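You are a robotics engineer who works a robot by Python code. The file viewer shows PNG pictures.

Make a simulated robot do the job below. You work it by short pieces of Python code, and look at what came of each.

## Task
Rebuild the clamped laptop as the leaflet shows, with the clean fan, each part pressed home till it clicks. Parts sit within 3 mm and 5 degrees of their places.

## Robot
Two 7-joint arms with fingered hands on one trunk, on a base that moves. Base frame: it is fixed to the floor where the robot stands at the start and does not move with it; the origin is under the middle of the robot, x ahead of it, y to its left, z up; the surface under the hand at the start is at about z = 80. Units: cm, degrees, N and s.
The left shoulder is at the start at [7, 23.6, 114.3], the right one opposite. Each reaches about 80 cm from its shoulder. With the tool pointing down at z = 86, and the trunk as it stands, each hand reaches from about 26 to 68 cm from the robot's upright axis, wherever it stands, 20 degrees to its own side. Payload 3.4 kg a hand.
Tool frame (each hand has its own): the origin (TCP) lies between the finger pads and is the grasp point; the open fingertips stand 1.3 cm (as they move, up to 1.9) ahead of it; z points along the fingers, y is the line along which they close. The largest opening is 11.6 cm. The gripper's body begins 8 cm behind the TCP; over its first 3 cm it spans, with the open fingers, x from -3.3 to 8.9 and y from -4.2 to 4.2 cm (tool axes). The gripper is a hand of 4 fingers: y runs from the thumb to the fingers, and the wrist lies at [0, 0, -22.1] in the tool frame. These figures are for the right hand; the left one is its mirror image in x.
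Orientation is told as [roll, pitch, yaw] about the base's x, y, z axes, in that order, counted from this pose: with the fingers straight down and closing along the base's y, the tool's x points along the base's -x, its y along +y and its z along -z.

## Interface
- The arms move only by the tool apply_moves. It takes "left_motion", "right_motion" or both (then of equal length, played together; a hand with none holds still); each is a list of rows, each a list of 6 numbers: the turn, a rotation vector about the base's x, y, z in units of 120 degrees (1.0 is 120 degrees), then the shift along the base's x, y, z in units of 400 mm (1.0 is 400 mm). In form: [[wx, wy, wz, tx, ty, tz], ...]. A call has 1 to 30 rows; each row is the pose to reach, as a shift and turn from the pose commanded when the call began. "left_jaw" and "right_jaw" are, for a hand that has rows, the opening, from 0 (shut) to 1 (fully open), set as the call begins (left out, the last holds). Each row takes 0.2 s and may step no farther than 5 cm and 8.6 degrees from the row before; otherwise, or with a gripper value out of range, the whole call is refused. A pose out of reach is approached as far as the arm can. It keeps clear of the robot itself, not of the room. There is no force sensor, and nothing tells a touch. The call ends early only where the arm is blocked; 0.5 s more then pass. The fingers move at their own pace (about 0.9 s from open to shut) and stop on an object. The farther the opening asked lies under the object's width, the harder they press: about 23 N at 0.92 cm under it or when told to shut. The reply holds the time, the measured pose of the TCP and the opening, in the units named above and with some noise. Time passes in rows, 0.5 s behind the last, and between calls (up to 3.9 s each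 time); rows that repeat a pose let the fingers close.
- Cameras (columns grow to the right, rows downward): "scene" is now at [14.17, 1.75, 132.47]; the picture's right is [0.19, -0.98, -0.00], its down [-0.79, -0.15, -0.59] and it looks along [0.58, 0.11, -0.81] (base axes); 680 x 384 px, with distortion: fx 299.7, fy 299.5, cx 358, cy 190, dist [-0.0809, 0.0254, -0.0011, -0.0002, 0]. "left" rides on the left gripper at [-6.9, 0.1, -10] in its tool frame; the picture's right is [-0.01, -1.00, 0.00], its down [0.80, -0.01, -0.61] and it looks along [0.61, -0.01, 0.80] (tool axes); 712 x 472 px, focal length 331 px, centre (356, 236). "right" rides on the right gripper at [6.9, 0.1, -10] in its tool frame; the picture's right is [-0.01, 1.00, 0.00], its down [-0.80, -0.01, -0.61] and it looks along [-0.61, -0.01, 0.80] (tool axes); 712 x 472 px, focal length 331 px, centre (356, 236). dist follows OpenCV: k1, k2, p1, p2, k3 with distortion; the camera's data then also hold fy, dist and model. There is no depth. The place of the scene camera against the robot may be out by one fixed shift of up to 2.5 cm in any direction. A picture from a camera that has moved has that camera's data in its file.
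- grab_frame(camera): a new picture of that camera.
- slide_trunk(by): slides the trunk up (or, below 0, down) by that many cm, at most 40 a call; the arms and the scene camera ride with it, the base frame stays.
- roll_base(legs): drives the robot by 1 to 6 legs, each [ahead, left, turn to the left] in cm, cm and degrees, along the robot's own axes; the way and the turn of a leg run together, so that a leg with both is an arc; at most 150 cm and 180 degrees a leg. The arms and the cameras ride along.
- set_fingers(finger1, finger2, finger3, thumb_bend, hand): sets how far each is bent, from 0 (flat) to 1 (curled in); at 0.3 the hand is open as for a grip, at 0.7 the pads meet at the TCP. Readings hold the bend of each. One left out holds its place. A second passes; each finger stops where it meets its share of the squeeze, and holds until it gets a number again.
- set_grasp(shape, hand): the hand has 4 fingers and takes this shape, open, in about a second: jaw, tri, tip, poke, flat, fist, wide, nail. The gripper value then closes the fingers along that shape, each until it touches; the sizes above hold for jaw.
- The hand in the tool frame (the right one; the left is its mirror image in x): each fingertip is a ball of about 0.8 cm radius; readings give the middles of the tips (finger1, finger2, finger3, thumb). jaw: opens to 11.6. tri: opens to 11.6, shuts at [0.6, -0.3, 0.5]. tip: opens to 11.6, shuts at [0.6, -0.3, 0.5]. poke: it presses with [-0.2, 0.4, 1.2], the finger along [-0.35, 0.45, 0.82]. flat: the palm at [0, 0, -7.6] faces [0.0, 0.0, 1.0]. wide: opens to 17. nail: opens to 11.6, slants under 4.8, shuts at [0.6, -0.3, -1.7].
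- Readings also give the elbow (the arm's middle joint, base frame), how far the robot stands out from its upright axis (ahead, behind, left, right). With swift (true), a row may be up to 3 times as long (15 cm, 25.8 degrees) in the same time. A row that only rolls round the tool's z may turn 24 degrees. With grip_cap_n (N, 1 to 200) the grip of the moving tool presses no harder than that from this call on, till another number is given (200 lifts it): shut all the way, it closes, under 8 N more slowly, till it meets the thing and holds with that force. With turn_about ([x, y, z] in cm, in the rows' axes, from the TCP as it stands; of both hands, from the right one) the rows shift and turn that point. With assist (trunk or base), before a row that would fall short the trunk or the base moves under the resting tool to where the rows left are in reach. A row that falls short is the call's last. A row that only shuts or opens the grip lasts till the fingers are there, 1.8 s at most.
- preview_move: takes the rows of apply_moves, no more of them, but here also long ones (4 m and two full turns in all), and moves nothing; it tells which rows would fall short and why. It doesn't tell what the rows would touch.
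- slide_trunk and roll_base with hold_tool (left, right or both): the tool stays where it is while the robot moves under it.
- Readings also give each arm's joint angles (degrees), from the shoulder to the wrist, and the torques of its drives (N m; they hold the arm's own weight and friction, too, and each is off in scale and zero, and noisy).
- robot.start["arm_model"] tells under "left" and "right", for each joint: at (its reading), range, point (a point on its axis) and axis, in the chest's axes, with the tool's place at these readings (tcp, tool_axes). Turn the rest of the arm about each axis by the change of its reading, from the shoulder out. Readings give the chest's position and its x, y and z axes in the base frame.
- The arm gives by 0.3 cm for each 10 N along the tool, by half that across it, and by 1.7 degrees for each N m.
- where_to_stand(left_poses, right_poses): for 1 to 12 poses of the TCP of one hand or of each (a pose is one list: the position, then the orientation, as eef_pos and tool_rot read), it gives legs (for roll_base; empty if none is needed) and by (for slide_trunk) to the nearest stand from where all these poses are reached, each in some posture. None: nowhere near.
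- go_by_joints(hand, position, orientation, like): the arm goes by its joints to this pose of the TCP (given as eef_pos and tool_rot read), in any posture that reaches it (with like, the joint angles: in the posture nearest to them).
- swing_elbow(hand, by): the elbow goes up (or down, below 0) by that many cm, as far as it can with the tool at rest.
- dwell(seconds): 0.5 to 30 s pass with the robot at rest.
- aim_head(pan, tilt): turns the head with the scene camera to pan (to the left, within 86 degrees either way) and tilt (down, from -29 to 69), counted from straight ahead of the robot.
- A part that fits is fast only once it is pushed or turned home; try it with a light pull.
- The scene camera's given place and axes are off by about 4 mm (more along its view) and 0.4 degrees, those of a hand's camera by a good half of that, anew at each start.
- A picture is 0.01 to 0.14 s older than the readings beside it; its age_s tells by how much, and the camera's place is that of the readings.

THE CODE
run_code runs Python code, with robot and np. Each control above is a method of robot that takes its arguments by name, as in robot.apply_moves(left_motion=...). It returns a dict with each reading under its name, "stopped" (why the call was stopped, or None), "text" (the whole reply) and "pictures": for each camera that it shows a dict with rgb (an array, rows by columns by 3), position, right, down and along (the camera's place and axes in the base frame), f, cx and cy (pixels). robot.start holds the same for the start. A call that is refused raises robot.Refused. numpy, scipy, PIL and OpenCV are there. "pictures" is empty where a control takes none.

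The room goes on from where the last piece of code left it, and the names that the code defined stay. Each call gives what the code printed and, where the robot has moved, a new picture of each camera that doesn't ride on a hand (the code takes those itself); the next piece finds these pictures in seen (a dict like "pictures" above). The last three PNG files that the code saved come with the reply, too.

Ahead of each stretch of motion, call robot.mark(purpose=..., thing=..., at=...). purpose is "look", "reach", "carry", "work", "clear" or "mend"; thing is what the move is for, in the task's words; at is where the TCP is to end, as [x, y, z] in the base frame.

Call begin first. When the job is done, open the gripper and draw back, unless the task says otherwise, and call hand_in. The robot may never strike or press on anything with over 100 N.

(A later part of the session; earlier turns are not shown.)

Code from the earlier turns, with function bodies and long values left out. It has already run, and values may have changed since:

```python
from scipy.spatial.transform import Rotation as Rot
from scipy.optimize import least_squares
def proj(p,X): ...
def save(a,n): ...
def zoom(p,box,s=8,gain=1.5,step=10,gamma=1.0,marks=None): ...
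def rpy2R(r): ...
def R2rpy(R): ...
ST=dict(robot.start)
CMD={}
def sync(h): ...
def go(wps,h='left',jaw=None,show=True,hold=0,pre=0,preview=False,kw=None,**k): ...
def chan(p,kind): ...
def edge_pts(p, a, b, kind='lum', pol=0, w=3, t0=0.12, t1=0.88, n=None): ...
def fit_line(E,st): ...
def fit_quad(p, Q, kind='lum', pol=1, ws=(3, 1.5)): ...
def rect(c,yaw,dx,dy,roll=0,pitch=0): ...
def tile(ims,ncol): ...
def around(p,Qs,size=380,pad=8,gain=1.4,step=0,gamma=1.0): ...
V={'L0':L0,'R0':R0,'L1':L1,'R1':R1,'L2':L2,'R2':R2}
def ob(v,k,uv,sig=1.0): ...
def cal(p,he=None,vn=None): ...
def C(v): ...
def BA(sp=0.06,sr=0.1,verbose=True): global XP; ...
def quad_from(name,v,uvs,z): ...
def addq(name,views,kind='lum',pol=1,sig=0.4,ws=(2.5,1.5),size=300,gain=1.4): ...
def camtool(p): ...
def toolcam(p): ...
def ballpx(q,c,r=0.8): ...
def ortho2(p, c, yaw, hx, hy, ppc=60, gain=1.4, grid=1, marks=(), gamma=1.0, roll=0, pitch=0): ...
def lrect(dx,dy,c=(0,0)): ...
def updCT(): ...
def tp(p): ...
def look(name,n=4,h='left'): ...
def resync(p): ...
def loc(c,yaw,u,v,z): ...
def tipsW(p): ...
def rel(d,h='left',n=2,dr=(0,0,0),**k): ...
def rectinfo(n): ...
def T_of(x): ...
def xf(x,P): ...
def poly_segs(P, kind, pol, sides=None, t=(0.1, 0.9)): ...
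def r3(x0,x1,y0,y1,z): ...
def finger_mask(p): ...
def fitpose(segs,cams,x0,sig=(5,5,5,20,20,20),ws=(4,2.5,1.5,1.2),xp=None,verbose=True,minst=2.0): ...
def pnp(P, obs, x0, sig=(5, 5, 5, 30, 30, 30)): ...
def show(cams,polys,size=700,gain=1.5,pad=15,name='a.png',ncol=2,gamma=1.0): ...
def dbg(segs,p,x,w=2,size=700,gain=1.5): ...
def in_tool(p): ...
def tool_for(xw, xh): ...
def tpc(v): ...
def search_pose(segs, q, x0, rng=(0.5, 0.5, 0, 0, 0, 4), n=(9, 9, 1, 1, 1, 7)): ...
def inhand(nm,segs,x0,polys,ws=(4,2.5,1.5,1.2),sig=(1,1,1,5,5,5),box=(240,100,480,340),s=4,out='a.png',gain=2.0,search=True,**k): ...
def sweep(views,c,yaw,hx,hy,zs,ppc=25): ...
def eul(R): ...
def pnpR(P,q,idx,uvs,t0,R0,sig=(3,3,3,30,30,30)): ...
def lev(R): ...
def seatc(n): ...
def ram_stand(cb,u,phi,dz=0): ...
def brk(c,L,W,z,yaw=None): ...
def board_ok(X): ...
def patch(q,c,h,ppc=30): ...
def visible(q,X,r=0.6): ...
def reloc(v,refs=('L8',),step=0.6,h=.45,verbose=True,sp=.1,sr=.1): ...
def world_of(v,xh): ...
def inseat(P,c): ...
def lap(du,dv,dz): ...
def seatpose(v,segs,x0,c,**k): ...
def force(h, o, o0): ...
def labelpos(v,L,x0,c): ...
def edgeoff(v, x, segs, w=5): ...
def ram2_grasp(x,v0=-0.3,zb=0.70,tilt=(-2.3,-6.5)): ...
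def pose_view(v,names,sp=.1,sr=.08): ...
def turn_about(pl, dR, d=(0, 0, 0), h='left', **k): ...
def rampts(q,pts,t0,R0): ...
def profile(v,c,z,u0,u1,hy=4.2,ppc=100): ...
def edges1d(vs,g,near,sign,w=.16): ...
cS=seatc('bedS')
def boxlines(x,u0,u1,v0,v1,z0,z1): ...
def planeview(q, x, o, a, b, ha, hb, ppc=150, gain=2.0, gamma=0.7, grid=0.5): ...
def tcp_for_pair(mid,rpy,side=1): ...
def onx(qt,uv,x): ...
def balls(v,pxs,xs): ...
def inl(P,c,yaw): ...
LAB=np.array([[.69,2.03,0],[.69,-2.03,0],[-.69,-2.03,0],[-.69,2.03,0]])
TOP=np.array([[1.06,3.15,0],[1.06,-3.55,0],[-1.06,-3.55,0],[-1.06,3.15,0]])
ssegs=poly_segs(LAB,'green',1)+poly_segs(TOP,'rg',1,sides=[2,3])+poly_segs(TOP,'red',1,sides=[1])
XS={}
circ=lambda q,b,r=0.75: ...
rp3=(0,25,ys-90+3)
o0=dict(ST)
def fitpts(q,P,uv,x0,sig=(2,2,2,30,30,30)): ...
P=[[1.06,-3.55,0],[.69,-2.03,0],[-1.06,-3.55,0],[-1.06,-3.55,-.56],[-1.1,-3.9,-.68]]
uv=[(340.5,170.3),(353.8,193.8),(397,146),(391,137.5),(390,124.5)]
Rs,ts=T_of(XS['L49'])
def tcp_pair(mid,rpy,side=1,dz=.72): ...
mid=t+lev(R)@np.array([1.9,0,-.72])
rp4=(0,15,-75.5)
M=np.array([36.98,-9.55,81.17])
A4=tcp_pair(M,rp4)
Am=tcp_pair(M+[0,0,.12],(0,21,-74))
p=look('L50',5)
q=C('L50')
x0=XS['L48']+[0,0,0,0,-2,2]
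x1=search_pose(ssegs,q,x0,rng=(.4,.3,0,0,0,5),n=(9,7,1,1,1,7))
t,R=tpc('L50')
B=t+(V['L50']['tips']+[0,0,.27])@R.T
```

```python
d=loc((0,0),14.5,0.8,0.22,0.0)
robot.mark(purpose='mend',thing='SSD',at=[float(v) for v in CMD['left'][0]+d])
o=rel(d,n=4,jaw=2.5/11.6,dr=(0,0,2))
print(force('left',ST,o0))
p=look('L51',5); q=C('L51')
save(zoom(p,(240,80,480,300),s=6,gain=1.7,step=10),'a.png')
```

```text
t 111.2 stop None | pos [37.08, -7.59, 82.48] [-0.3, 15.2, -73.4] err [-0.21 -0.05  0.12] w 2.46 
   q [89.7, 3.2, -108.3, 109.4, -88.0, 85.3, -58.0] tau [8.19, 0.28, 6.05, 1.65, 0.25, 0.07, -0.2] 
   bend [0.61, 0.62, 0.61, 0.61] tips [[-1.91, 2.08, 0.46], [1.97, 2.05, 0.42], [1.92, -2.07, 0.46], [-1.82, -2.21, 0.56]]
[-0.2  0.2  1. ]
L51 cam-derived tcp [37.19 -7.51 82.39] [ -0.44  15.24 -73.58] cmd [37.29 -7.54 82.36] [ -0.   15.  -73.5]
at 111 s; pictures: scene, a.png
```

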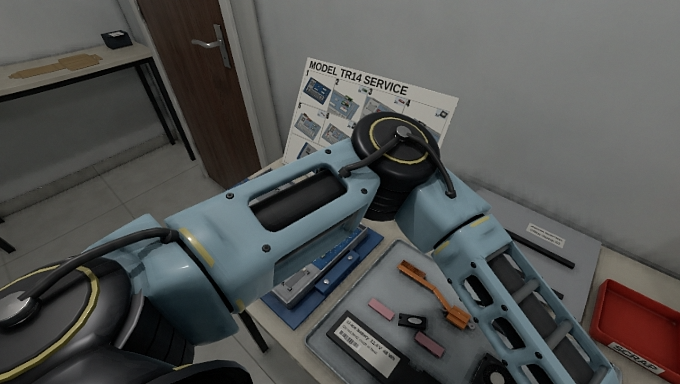

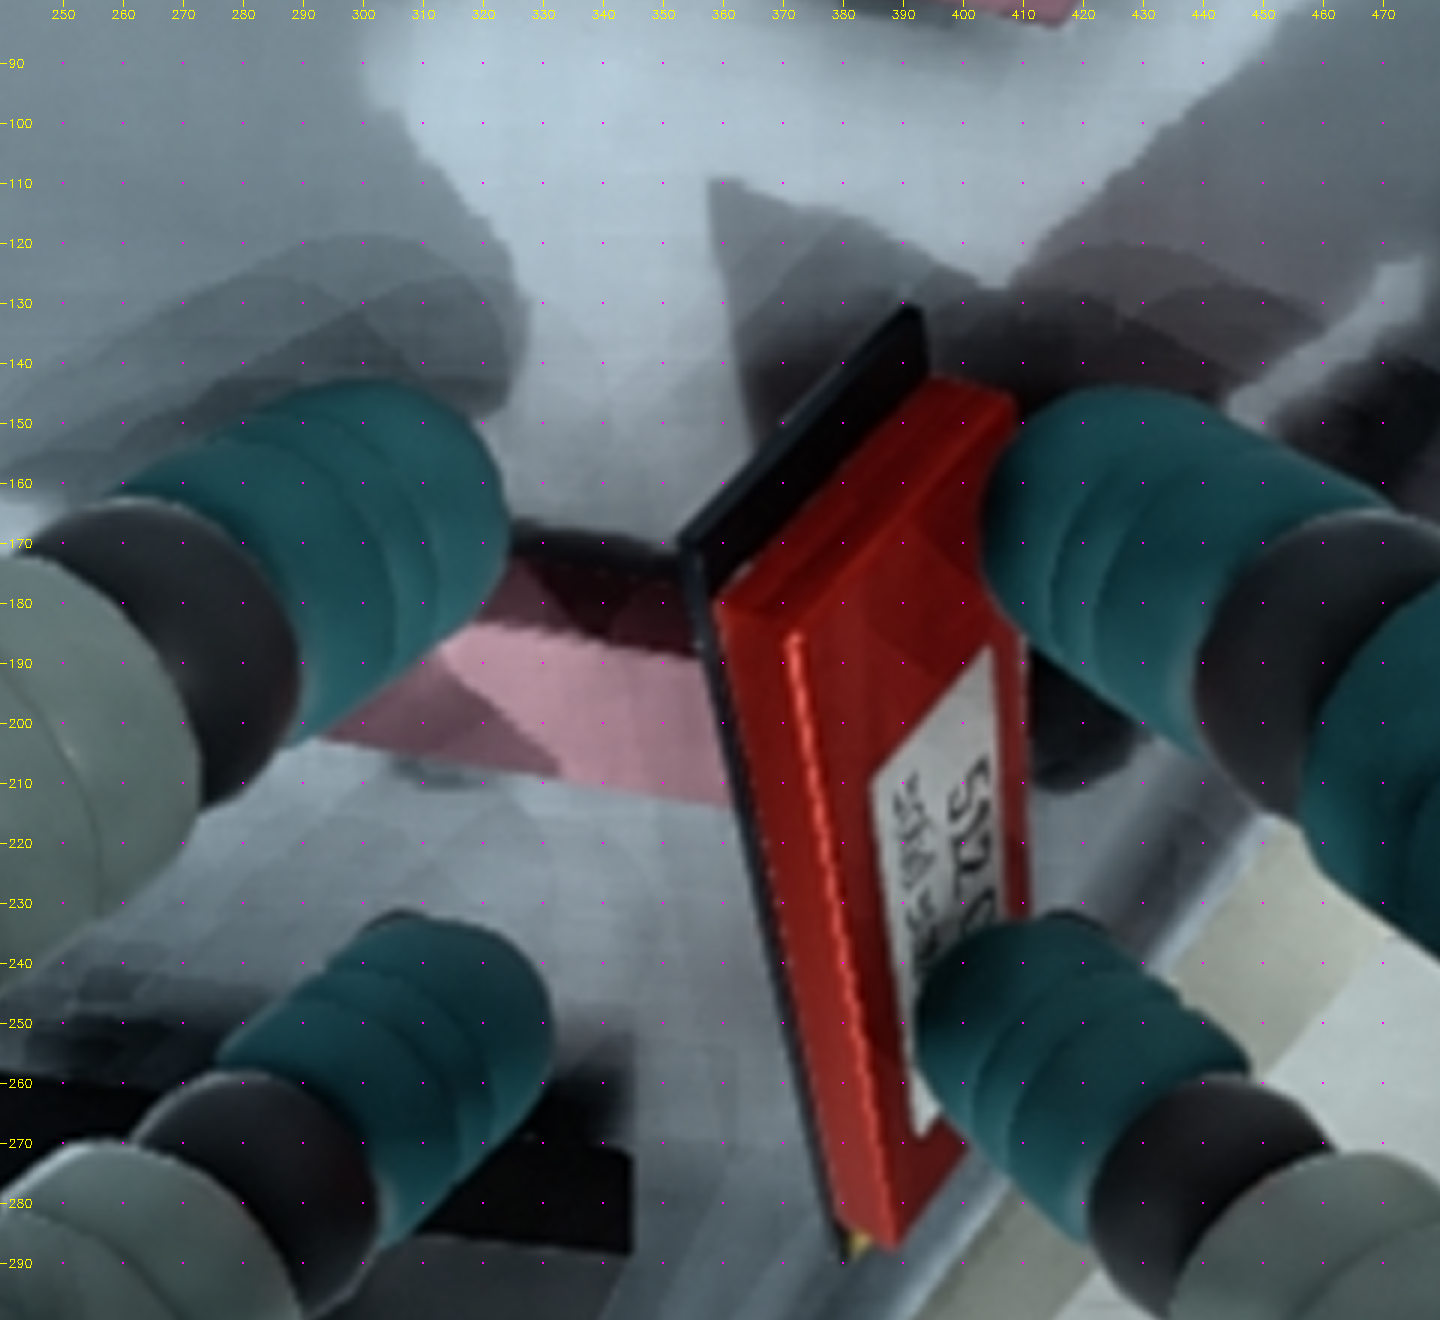

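```python
q=C('L51')
P=[[1.06,-3.55,0],[.69,-2.03,0],[-.69,-2.03,0],[.69,2.03,0],[1.06,3.15,0],[1.1,-3.9,-.68],[-1.1,-3.9,-.68],[1.06,-3.55,-.56],[1.1,4.1,-.68]]
uv=[(372,184.5),(384.7,209.8),(404.6,187.3),(392.8,269.2),(388.5,287.5),(352.8,169.5),(390,130),(358.7,180),(379.5,290)]
x1=fitpts(q,P,uv,[35.4,-6.6,81.6,0,-58,27],sig=(1,1,.3,3,20,10))
XS['L51']=x1
t,R=tpc('L51'); B=t+(V['L51']['tips']+[0,0,.27])@R.T; Rs,ts=T_of(x1); print(((B-ts)@Rs).round(2)); print(B.round(2))
E=xf(x1,np.array([[-1.1,-3.9,-.7],[-1.1,4.1,-.7],[1.1,-3.9,-.7],[1.1,4.1,-.7],[-1.06,-3.55,0],[-1.06,3.15,0]])); print(E.round(2))
save(zoom(V['L51'],(300,100,460,310),s=5,gain=1.7,step=10,marks=[proj(q,xf(x1,LAB))]+[proj(q,a) for a in boxlines(x1,-1.06,1.06,-3.55,3.15,-0.56,0)+boxlines(x1,-1.1,1.1,-3.9,4.1,-0.7,-.57)]),'a.png')
vs=[]
for v in V:
    q=C(v); X=np.array([cS[0],cS[1],82.1]); uv=proj(q,X); H,W=q['rgb'].shape[:2]
    if 0<uv[0]<W and 0<uv[1]<H and (X-q['position'])@q['along']>0: vs.append((v,q['position'].round(0).tolist(),uv.round().tolist()))
print(vs); print(cS)
```

```text
[ 35.35  -6.63  81.68  -0.21 -52.88  26.36] rms 1.31
[[ 1.41 -3.58 -2.72]
 [ 2.63  0.1  -2.56]
 [ 0.16  0.76  0.67]
 [-1.16 -2.75  0.61]]
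[[39.64 -8.5  81.17]
 [38.56 -4.93 82.23]
 [34.62 -6.14 82.21]
 [35.5  -9.62 81.13]]
[[ 36.98 -10.17  80.38]
 [ 33.45  -3.    80.37]
 [ 38.17  -9.58  82.14]
 [ 34.64  -2.41  82.12]
 [ 36.34 -10.09  80.84]
 [ 33.39  -4.08  80.82]]
[('L0', [57.0, 26.0, 123.0], [196.0, 105.0]), ('L1', [67.0, 20.0, 123.0], [166.0, 179.0]), ('S8', [24.0, 1.0, 133.0], [274.0, 220.0]), ('S0', [15.0, 2.0, 131.0], [184.0, 182.0]), ('S1', [24.0, 1.0, 133.0], [274.0, 221.0]), ('S18', [24.0, 0.0, 134.0], [274.0, 221.0]), ('S21', [24.0, 0.0, 133.0], [274.0, 220.0]), ('S43', [24.0, 0.0, 133.0], [274.0, 219.0]), ('L44', [39.0, -20.0, 91.0], [239.0, 356.0]), ('L45', [39.0, -19.0, 89.0], [235.0, 368.0]), ('L46', [39.0, -18.0, 89.0], [233.0, 368.0]), ('L47', [39.0, -18.0, 90.0], [237.0, 359.0]), ('L48', [40.0, -18.0, 89.0], [207.0, 366.0]), ('L49', [40.0, -18.0, 89.0], [207.0, 364.0]), ('L50', [39.0, -17.0, 90.0], [215.0, 427.0]), ('L51', [40.0, -16.0, 90.0], [208.0, 426.0])]
[44.8150156  45.47942632 82.0764309 ]
at 111 s; pictures: a.png
```

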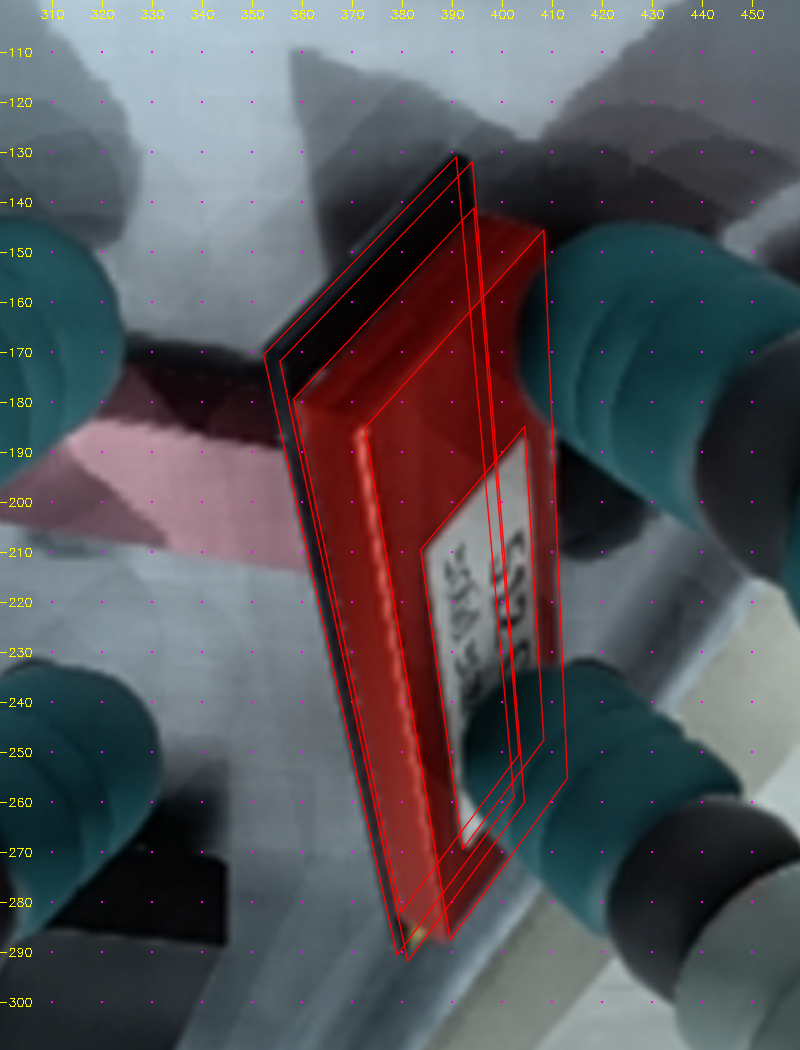

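```python
G=np.array([35.30+0.14,-6.54+0.06,82.72]); rg=(0,0,-63.6)
W1=np.array([36.75,-7.25,82.78])
robot.mark(purpose='reach',thing='SSD',at=[float(v) for v in G])
o=go([(W1,(0,5,-70)),(G,rg)],n=5,jaw=2.9/11.6,kw=dict(grip_cap_n=8))
p=look('L52',4); q=C('L52')
t,R=tpc('L52'); B=t+(V['L52']['tips']+[0,0,.27])@R.T; Rs,ts=T_of(XS['L51']); print(((B-ts)@Rs).round(2)); print(B.round(2))
x1=XS['L51']
save(zoom(V['L52'],(240,80,480,320),s=5,gain=1.7,step=10,marks=[proj(q,xf(x1,LAB))]+[proj(q,a) for a in boxlines(x1,-1.06,1.06,-3.55,3.15,-0.56,0)]),'a.png')
```

```text
t 112.7 stop None | pos [35.23, -6.67, 82.86] [-0.1, 0.0, -63.6] err [-0.21 -0.19  0.14] w 2.93 
   q [90.4, 15.5, -108.9, 127.5, -101.4, 74.8, -40.2] tau [7.06, 0.83, 5.54, 2.68, 0.11, -0.21, -0.2] 
   bend [0.6, 0.6, 0.6, 0.6] tips [[-2.0, 2.35, 0.6], [1.87, 2.2, 0.5], [1.88, -2.27, 0.5], [-1.86, -2.31, 0.43]]
L52 cam-derived tcp [35.3  -6.7  82.84] [ -0.16   0.   -63.6 ] cmd [35.44 -6.48 82.72] [  0.    0.  -63.6]
[[ 1.6  -2.04 -1.64]
 [ 1.59  1.83 -1.45]
 [-1.1   1.83  2.12]
 [-1.07 -1.91  2.18]]
[[38.29 -7.45 81.96]
 [36.44 -4.05 82.06]
 [32.43 -6.03 82.08]
 [34.05 -9.4  82.15]]
at 113 s; pictures: scene, a.png
```

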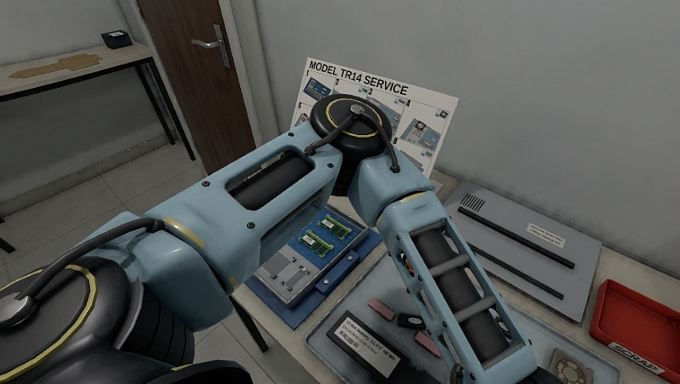

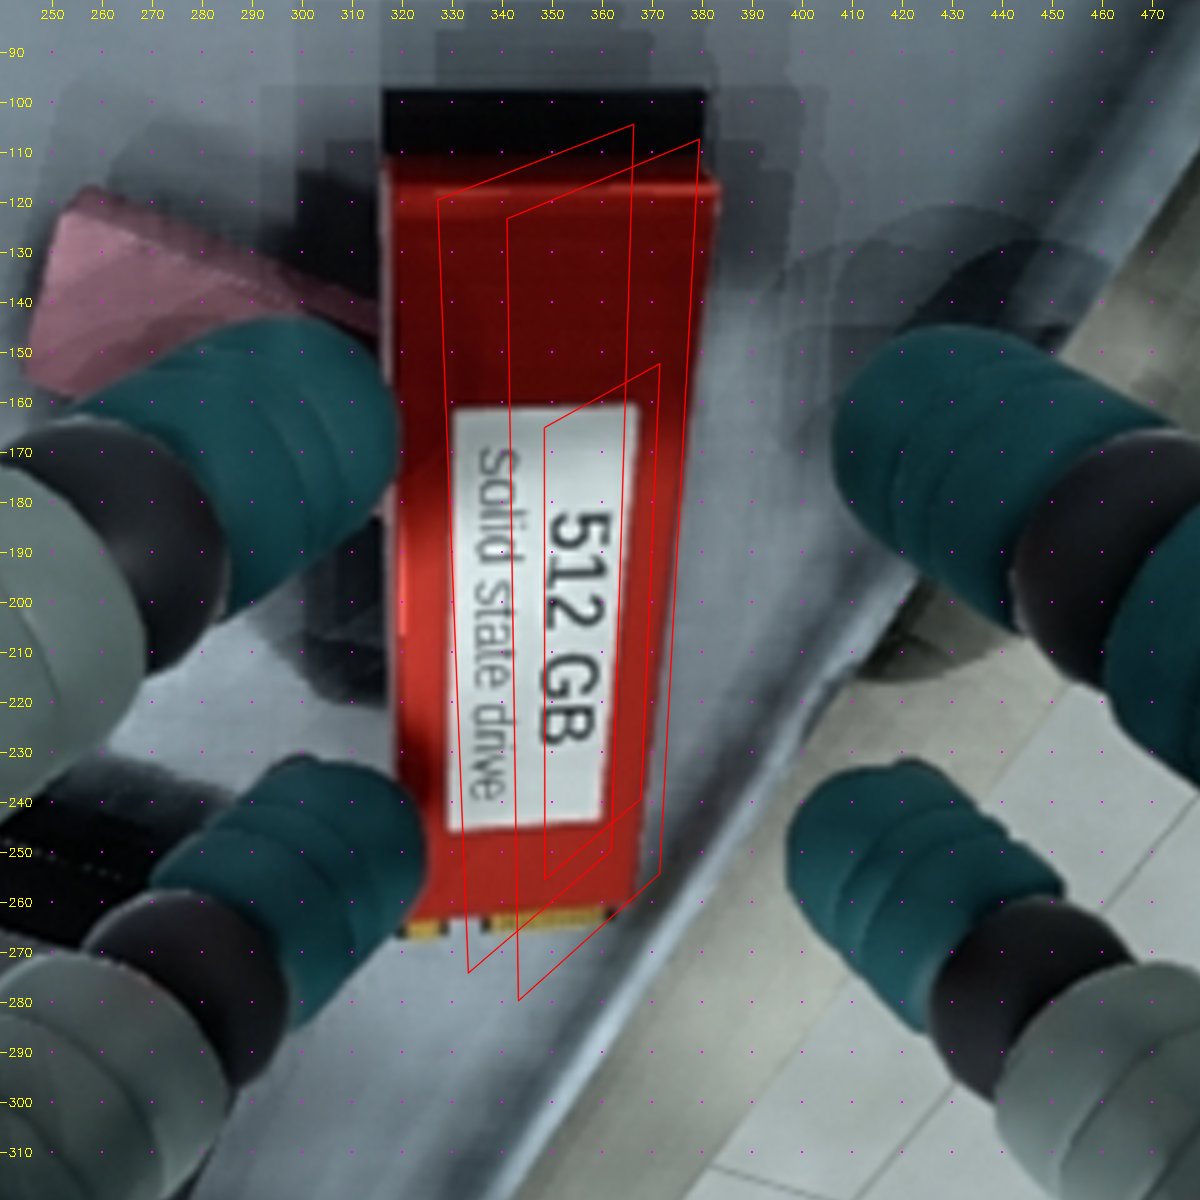

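```python
q=C('L52')
P=[[.69,-2.03,0],[-.69,-2.03,0],[.69,2.03,0],[-.69,2.03,0],[-1.06,-3.55,0],[1.06,-3.55,0],[1.1,-3.9,-.6],[-1.1,-3.9,-.6]]
uv=[(330.2,161.2),(367,160.2),(329,245.7),(359.7,243.3),(383.3,117),(317,117.5),(316,97.5),(380.8,97.5)]
x1=fitpts(q,P,uv,[35.8,-6.4,81.7,0,0,27],sig=(1,1,1,10,20,10))
x2=fitpose(ssegs,[q],x1,ws=(2.5,1.5,1.2),sig=(1,1,1,10,10,10)); XS['L52']=x2
t,R=tpc('L52'); B=t+(V['L52']['tips']+[0,0,.27])@R.T; Rs,ts=T_of(x2); print(((B-ts)@Rs).round(2))
E=xf(x2,np.array([[-1.1,-3.9,-.7],[-1.1,4.1,-.7],[1.1,-3.9,-.7],[1.1,4.1,-.7]])); print(E.round(2))
look('R52',5,'right'); qr=C('R52')
mk=lambda q:[proj(q,xf(x2,LAB))]+[proj(q,a) for a in boxlines(x2,-1.06,1.06,-3.55,3.15,-0.56,0)[:1]+boxlines(x2,-1.1,1.1,-3.9,4.1,-0.7,-.57)[1:]]
save(tile([zoom(V['L52'],(240,80,440,290),s=4.5,gain=1.7,step=10,marks=mk(q)),zoom(V['R52'],(380,335,460,420),s=11,gain=2,step=10)],2),'a.png')
```

```text
[ 35.83  -6.45  81.74  -4.69 -10.07  24.24] rms 1.22
pose [ 35.787  -6.391  81.59   -3.355 -13.306  23.802] sd [0.01  0.02  0.042 0.375 0.677 0.186] n 266 rms 0.42
[[ 1.9  -1.97 -0.18]
 [ 1.61  1.87  0.22]
 [-2.74  1.62  1.24]
 [-2.59 -2.12  1.06]]
[[ 36.49 -10.38  80.88]
 [ 33.37  -3.03  80.42]
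 [ 38.45  -9.52  81.39]
 [ 35.33  -2.16  80.93]]
R52 cam-derived tcp [ 42.89 -41.07  93.92] [-0.18 -0.05 87.96] cmd [ 43. -41.  94.] [ 0.  0. 88.]
at 113 s; pictures: a.png
```

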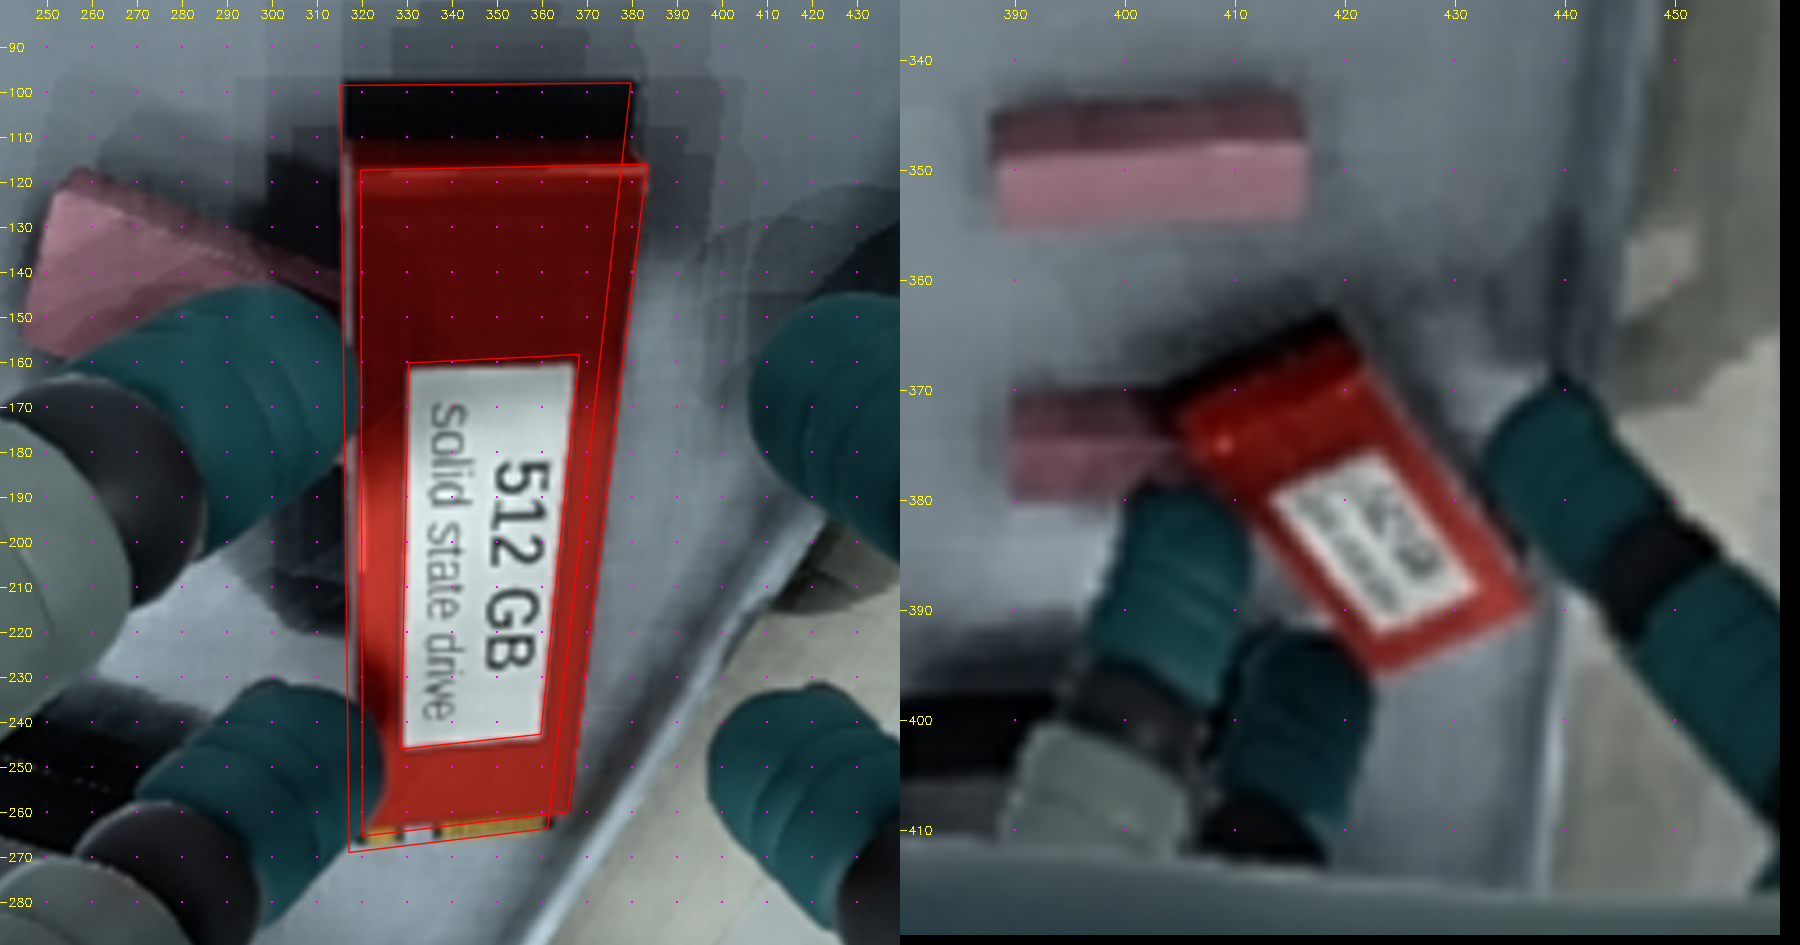

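```python
xs=np.array([35.79,-6.39,81.58,-4,-11,24.]); Rs,ts=T_of(xs)
Rl=Rs@Rot.from_euler('z',-90,degrees=True).as_matrix()@Rot.from_euler('y',20,degrees=True).as_matrix()@Rot.from_euler('x',-1.5,degrees=True).as_matrix()
r5=Rot.from_matrix(Rl).as_euler('xyz',degrees=True); mid=ts+Rs@np.array([0,-2.75,-.24]); A5=tcp_pair(mid,r5)
ERR=np.array([-.17,-.15,.1])
print(r5,mid,A5)
for hw in (2.2,1.85):
    Bt=np.array([[1.9,hw,-.72],[-1.9,hw,-.72],[-1.9,-hw,-.72],[1.9,-hw,-.72]])@Rl.T+A5; print(Bt.round(2).tolist()); print(((Bt-ts)@Rs).round(2).tolist())
Wm=(CMD['left'][0]+A5-ERR)/2+[0.15,0,0.3]
robot.mark(purpose='reach',thing='SSD',at=[float(v) for v in A5])
o0=dict(ST)
o=go([(Wm,(r5+np.array(rg))/2),(A5-ERR,r5)],n=5,jaw=2.9/11.6,kw=dict(grip_cap_n=6))
print(force('left',ST,o0))
p=look('L53',4); q=C('L53')
x2=fitpose(ssegs,[q],search_pose(ssegs,q,xs,rng=(.3,.3,0,0,0,3),n=(7,7,1,1,1,5)),ws=(2.5,1.5,1.2),sig=(1,1,.3,10,10,10)); XS['L53']=x2
t,R=tpc('L53'); B=t+(V['L53']['tips']+[0,0,.27])@R.T; Rs2,ts2=T_of(x2); print(((B-ts2)@Rs2).round(2)); print(B.round(2))
save(zoom(V['L53'],(240,80,480,320),s=5,gain=1.7,step=10,marks=[proj(q,xf(x2,LAB))]+[proj(q,a) for a in boxlines(x2,-1.06,1.06,-3.55,3.15,-0.56,0)]),'a.png')
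```

```text
[  9.93183919  15.69837374 -62.86826424] [36.92090518 -8.90773143 81.5332892 ] [36.06374556 -7.50728869 82.73013402]
[[38.9, -8.01, 81.9], [37.23, -4.76, 82.93], [33.28, -6.55, 82.2], [34.95, -9.8, 81.17]]
[[2.2, -2.73, -0.29], [2.2, 0.84, 1.01], [-2.2, 0.8, 1.11], [-2.2, -2.77, -0.19]]
[[38.58, -8.15, 81.84], [36.91, -4.9, 82.87], [33.59, -6.41, 82.25], [35.26, -9.66, 81.23]]
[[1.85, -2.73, -0.29], [1.85, 0.84, 1.01], [-1.85, 0.8, 1.11], [-1.85, -2.77, -0.19]]
t 114.2 stop None | pos [36.14, -7.41, 82.66] [9.9, 16.0, -63.0] err [-0.09 -0.05  0.03] w 2.94 
   q [91.0, -2.3, -109.5, 111.0, -90.5, 89.3, -41.5] tau [8.09, 0.3, 5.46, 1.58, 0.19, 0.14, -0.22] 
   bend [0.6, 0.6, 0.6, 0.6] tips [[-2.0, 2.35, 0.6], [1.87, 2.2, 0.5], [1.88, -2.27, 0.5], [-1.83, -2.15, 0.41]]
[-1.3 -0.  -1.6]
L53 cam-derived tcp [36.1  -7.38 82.67] [  9.87  16.19 -63.12] cmd [36.23 -7.36 82.63] [  9.93  15.7  -62.87]
pose [ 35.74   -6.144  81.44   -3.021 -11.077  23.767] sd [0.013 0.037 0.034 0.223 0.566 0.161] n 213 rms 0.51
[[ 2.39 -2.91 -0.38]
 [ 2.25  0.7   1.01]
 [-2.22  0.68  1.14]
 [-2.1  -2.85 -0.02]]
[[39.1  -7.86 81.68]
 [37.29 -4.64 82.83]
 [33.26 -6.43 82.1 ]
 [34.97 -9.59 81.17]]
at 114 s; pictures: scene, a.png
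```

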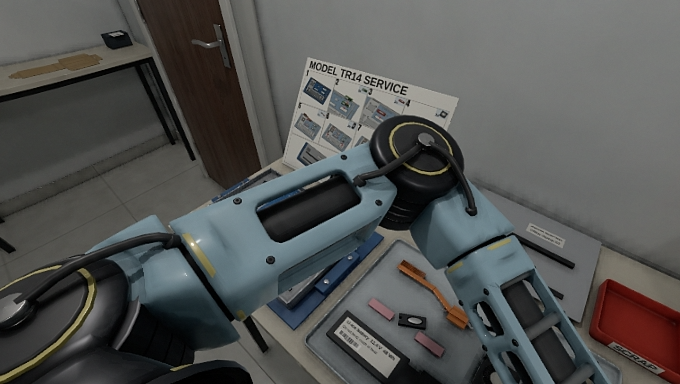

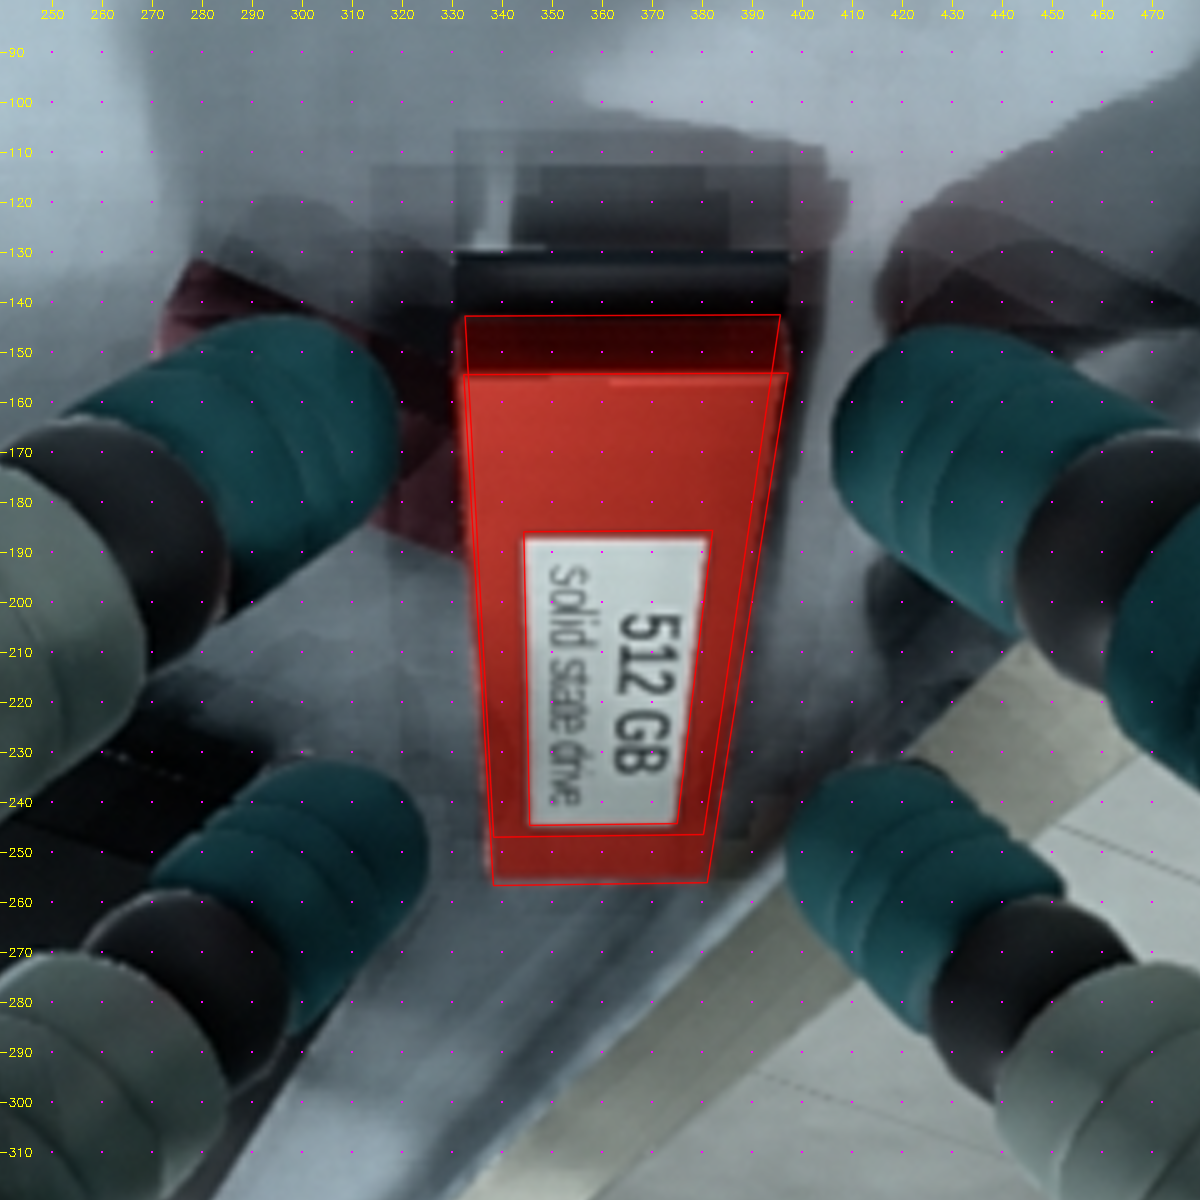

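```python
robot.mark(purpose='reach',thing='SSD',at=[float(v) for v in A5])
o=rel((0,0,-0.07),n=1,hold=3,jaw=0,kw=dict(grip_cap_n=6))
print(force('left',ST,o0))
p=look('L54',4); q=C('L54')
x2=fitpose(ssegs,[q],search_pose(ssegs,q,XS['L53'],rng=(.3,.3,0,0,0,3),n=(7,7,1,1,1,5)),ws=(2.5,1.5,1.2),sig=(1,1,.2,5,10,10)); XS['L54']=x2
t,R=tpc('L54'); B=t+(V['L54']['tips']+[0,0,.27])@R.T; Rs2,ts2=T_of(x2); print(((B-ts2)@Rs2).round(2)); print(B.round(2))
save(zoom(V['L54'],(240,80,480,320),s=5,gain=1.7,step=10,marks=[proj(q,xf(x2,LAB))]),'a.png')
```

```text
t 115.9 stop None | pos [36.18, -7.41, 82.62] [10.0, 16.1, -63.1] err [-0.05 -0.05  0.06] w 1.24 
   q [91.0, -2.3, -109.5, 111.0, -90.6, 89.3, -41.4] tau [7.6, 0.09, 6.17, 1.73, 0.25, 0.09, -0.23] 
   bend [0.64, 0.71, 0.71, 0.63] tips [[-1.91, 1.68, 0.57], [1.89, 0.64, 0.42], [1.88, -0.66, 0.32], [-1.84, -1.85, 0.43]]
[-0.7  0.7 -2.9]
L54 cam-derived tcp [36.13 -7.37 82.63] [  9.94  16.16 -63.08] cmd [36.23 -7.36 82.56] [  9.93  15.7  -62.87]
pose [ 35.633  -5.968  81.47    1.337 -11.317  24.192] sd [0.018 0.047 0.034 0.636 0.73  0.337] n 136 rms 0.48
[[ 1.75 -3.08 -0.16]
 [ 0.75  0.55  1.  ]
 [-0.55  0.52  1.13]
 [-1.78 -3.05  0.1 ]]
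[[38.5  -8.06 81.58]
 [35.91 -5.27 82.61]
 [34.74 -5.83 82.49]
 [35.29 -9.46 81.15]]
at 116 s; pictures: scene, a.png
```

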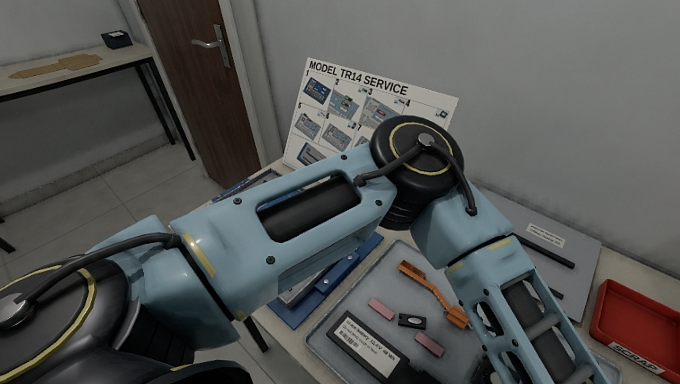

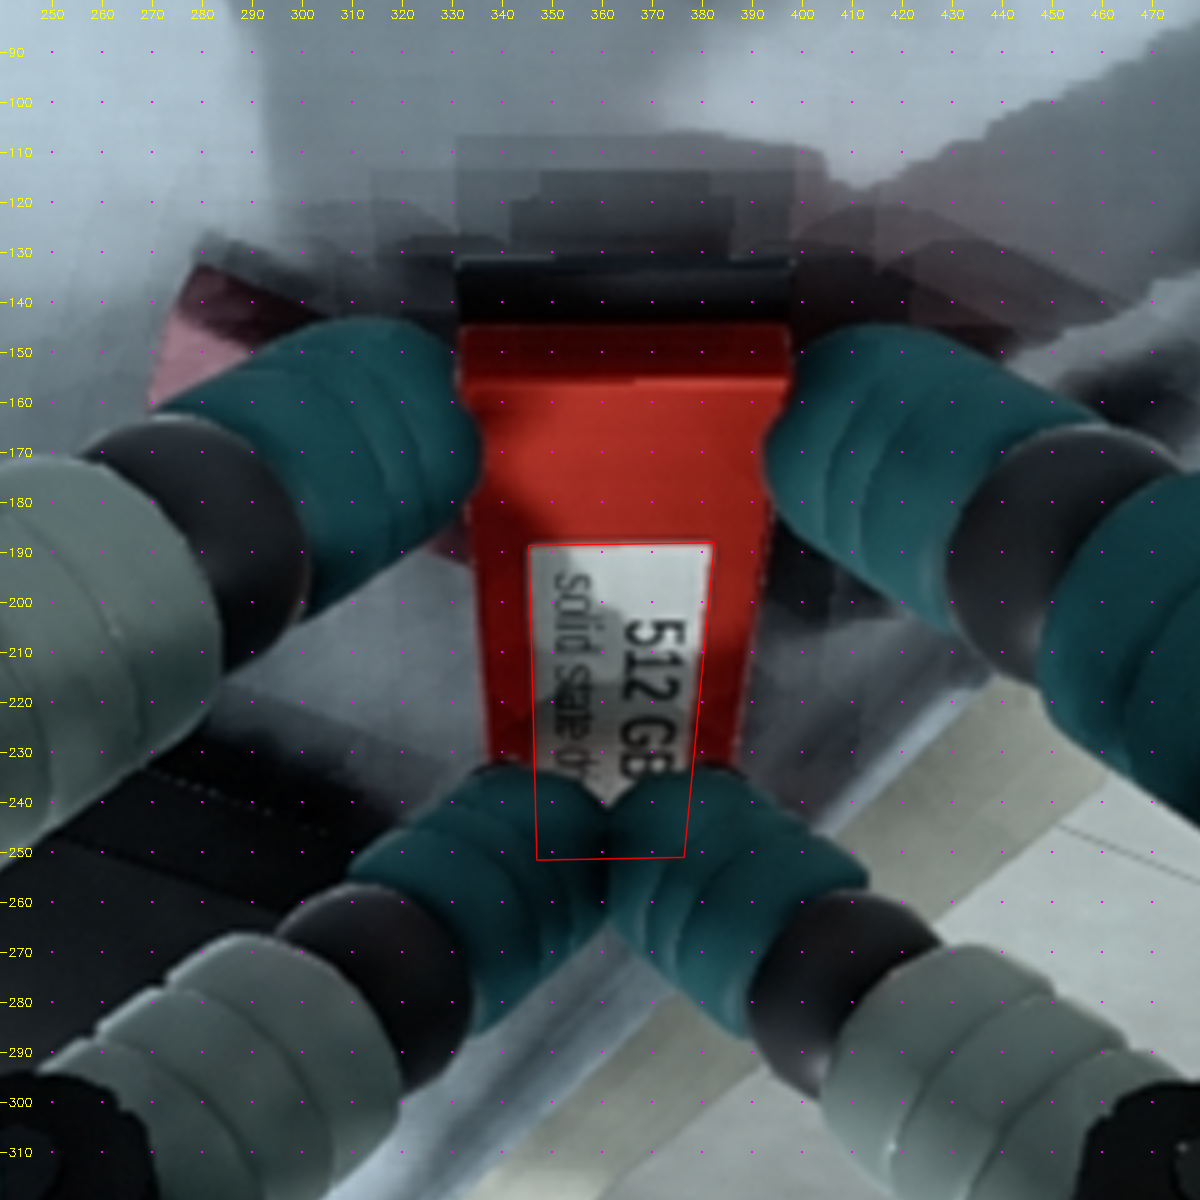

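```python
t,R=tpc('L54'); m0=t+lev(R)@np.array([1.9,0,-.72]); print(m0.round(2))
r6=np.array([-1.0,20,-84]); m1=np.array([38.70,-10.1,m0[2]+0.06])
r0=R2rpy(CMD['left'][1]); e=t-CMD['left'][0]
rm=r0*.55+r6*.45; mm=m0*.5+m1*.5+[0,0,.12]
A6=tcp_pair(m1,r6)
robot.mark(purpose='carry',thing='SSD',at=[float(v) for v in A6])
o=go([(tcp_pair(mm,rm)-e,rm),(A6-e,r6)],n=7)
print(force('left',ST,o0))
p=look('L55',4); q=C('L55')
x0=np.array([38.39,-7.17,81.6,0,0,6.])
x2=fitpose(ssegs,[q],search_pose(ssegs,q,x0,rng=(.4,.4,0,0,0,4),n=(7,7,1,1,1,5)),ws=(2.5,1.5,1.2),sig=(1,1,.2,3,10,10)); XS['L55']=x2
t,R=tpc('L55'); B=t+(V['L55']['tips']+[0,0,.27])@R.T; Rs2,ts2=T_of(x2); print(((B-ts2)@Rs2).round(2)); print(B.round(2))
look('R55',4,'right')
save(tile([zoom(V['L55'],(240,60,480,320),s=4,gain=1.7,step=10,marks=[proj(q,xf(x2,LAB))]),zoom(V['R55'],(360,335,450,420),s=10,gain=2,step=10)],2),'a.png')
```

```text
[36.98 -8.76 81.42]
t 117.9 stop None | pos [38.5, -8.63, 82.88] [-1.2, 20.1, -84.2] err [-0.15 -0.07  0.14] w 1.29 
   q [89.4, -2.8, -107.9, 101.5, -86.3, 91.1, -70.2] tau [8.07, 0.36, 6.07, 1.7, 0.21, 0.12, -0.26] 
   bend [0.64, 0.71, 0.71, 0.63] tips [[-1.88, 1.57, 0.52], [1.89, 0.64, 0.42], [1.88, -0.66, 0.32], [-1.74, -1.69, 0.44]]
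[-1.2  0.4 -3.2]
L55 cam-derived tcp [38.48 -8.7  82.83] [ -1.29  20.17 -84.2 ] cmd [38.65 -8.56 82.74] [ -1.  20. -84.]
pose [38.189 -7.053 81.598  3.001  0.731  6.881] sd [0.01  0.056 0.033 0.695 0.861 0.302] n 136 rms 0.49
[[ 1.62 -3.19  0.  ]
 [ 0.74  0.4   1.22]
 [-0.56  0.37  1.32]
 [-1.64 -3.04  0.14]]
[[ 40.17 -10.02  81.41]
 [ 38.9   -6.63  82.83]
 [ 37.61  -6.82  82.94]
 [ 36.92 -10.27  81.6 ]]
R55 cam-derived tcp [ 42.89 -41.06  93.92] [-0.19 -0.02 87.96] cmd [ 43. -41.  94.] [ 0.  0. 88.]
at 118 s; pictures: scene, a.png
```

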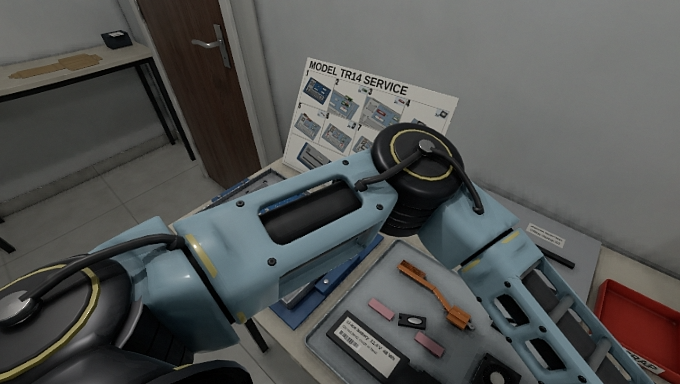

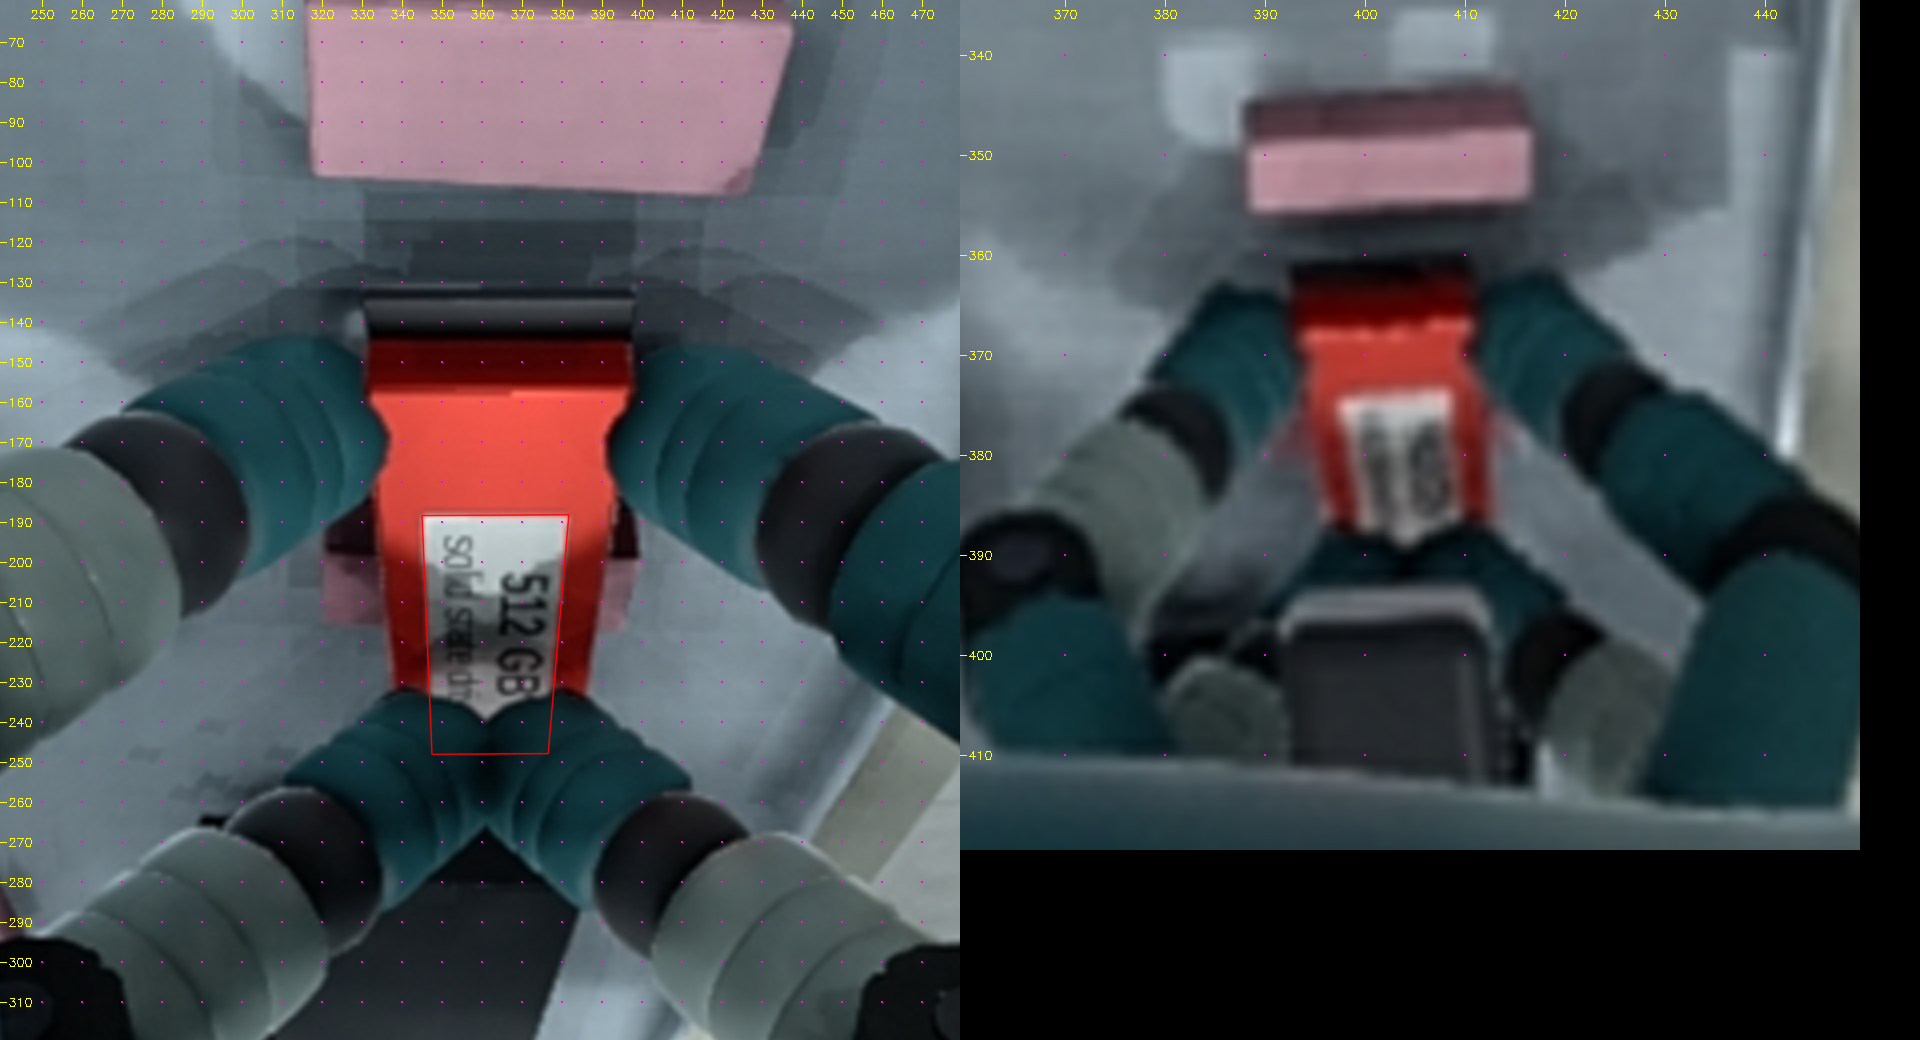

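```python
t,R=tpc('L55'); e=t-CMD['left'][0]; print(e)
ys=6.3; c=loc((38.21,-7.1),ys,0,0.1,0); G=np.array([c[0],c[1],82.02]); rg=(0,0,ys-90)
m0=t+lev(R)@np.array([1.9,0,-.72]); m1=G+lev(rpy2R(rg))@np.array([1.9,0,-.72]); rm=(-.5,11,-84)
robot.mark(purpose='reach',thing='SSD',at=[float(v) for v in G])
o0=dict(ST)
o=go([(tcp_pair(m0*.4+m1*.6,rm)-e,rm),(G-e,rg)],n=5,pre=2,jaw=2.9/11.6)
print(force('left',ST,o0))
p=look('L56',4); q=C('L56')
x0=np.array([38.2,-7.1,81.6,0,0,6.3])
x2=fitpose(ssegs,[q],search_pose(ssegs,q,x0,rng=(.4,.4,0,0,0,4),n=(7,7,1,1,1,5)),ws=(2.5,1.5,1.2),sig=(1,1,.3,3,10,10)); XS['L56']=x2
t,R=tpc('L56'); B=t+(V['L56']['tips']+[0,0,.27])@R.T; Rs2,ts2=T_of(x2); print(((B-ts2)@Rs2).round(2)); print(B.round(2))
look('R56',4,'right')
save(tile([zoom(V['L56'],(240,60,480,320),s=4,gain=1.7,step=10,marks=[proj(q,xf(x2,LAB)),proj(q,xf(x2,TOP))]),zoom(V['R56'],(360,335,450,420),s=10,gain=2,step=10)],2),'a.png')
```

```text
[-0.17336265 -0.14645834  0.09791761]
t 120.5 stop None | pos [38.26, -6.9, 81.97] [0.0, 0.1, -83.7] err [-0.11 -0.05  0.05] w 2.88 
   q [91.1, 15.7, -109.5, 122.1, -99.6, 73.5, -66.1] tau [8.68, 0.83, 5.97, 2.46, 0.11, -0.25, -0.28] 
   bend [0.6, 0.6, 0.6, 0.6] tips [[-1.92, 2.34, 0.48], [1.9, 2.22, 0.54], [1.93, -2.14, 0.56], [-1.84, -2.2, 0.45]]
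[ 0.6  0.5 -0.1]
L56 cam-derived tcp [38.25 -6.94 82.03] [ -0.01   0.26 -83.6 ] cmd [38.37 -6.85 81.92] [  0.    0.  -83.7]
pose [38.289 -7.473 81.895 -1.128 -0.165  7.001] sd [0.008 0.018 0.036 0.338 0.628 0.17 ] n 299 rms 0.38
[[ 2.35 -1.4  -0.66]
 [ 2.27  2.42 -0.63]
 [-2.09  2.5  -0.63]
 [-2.19 -1.27 -0.61]]
[[40.79 -8.59 81.27]
 [40.25 -4.81 81.23]
 [35.91 -5.26 81.21]
 [36.27 -9.01 81.3 ]]
R56 cam-derived tcp [ 42.91 -41.07  93.93] [-0.21 -0.04 87.95] cmd [ 43. -41.  94.] [ 0.  0. 88.]
at 120 s; pictures: scene, a.png
```

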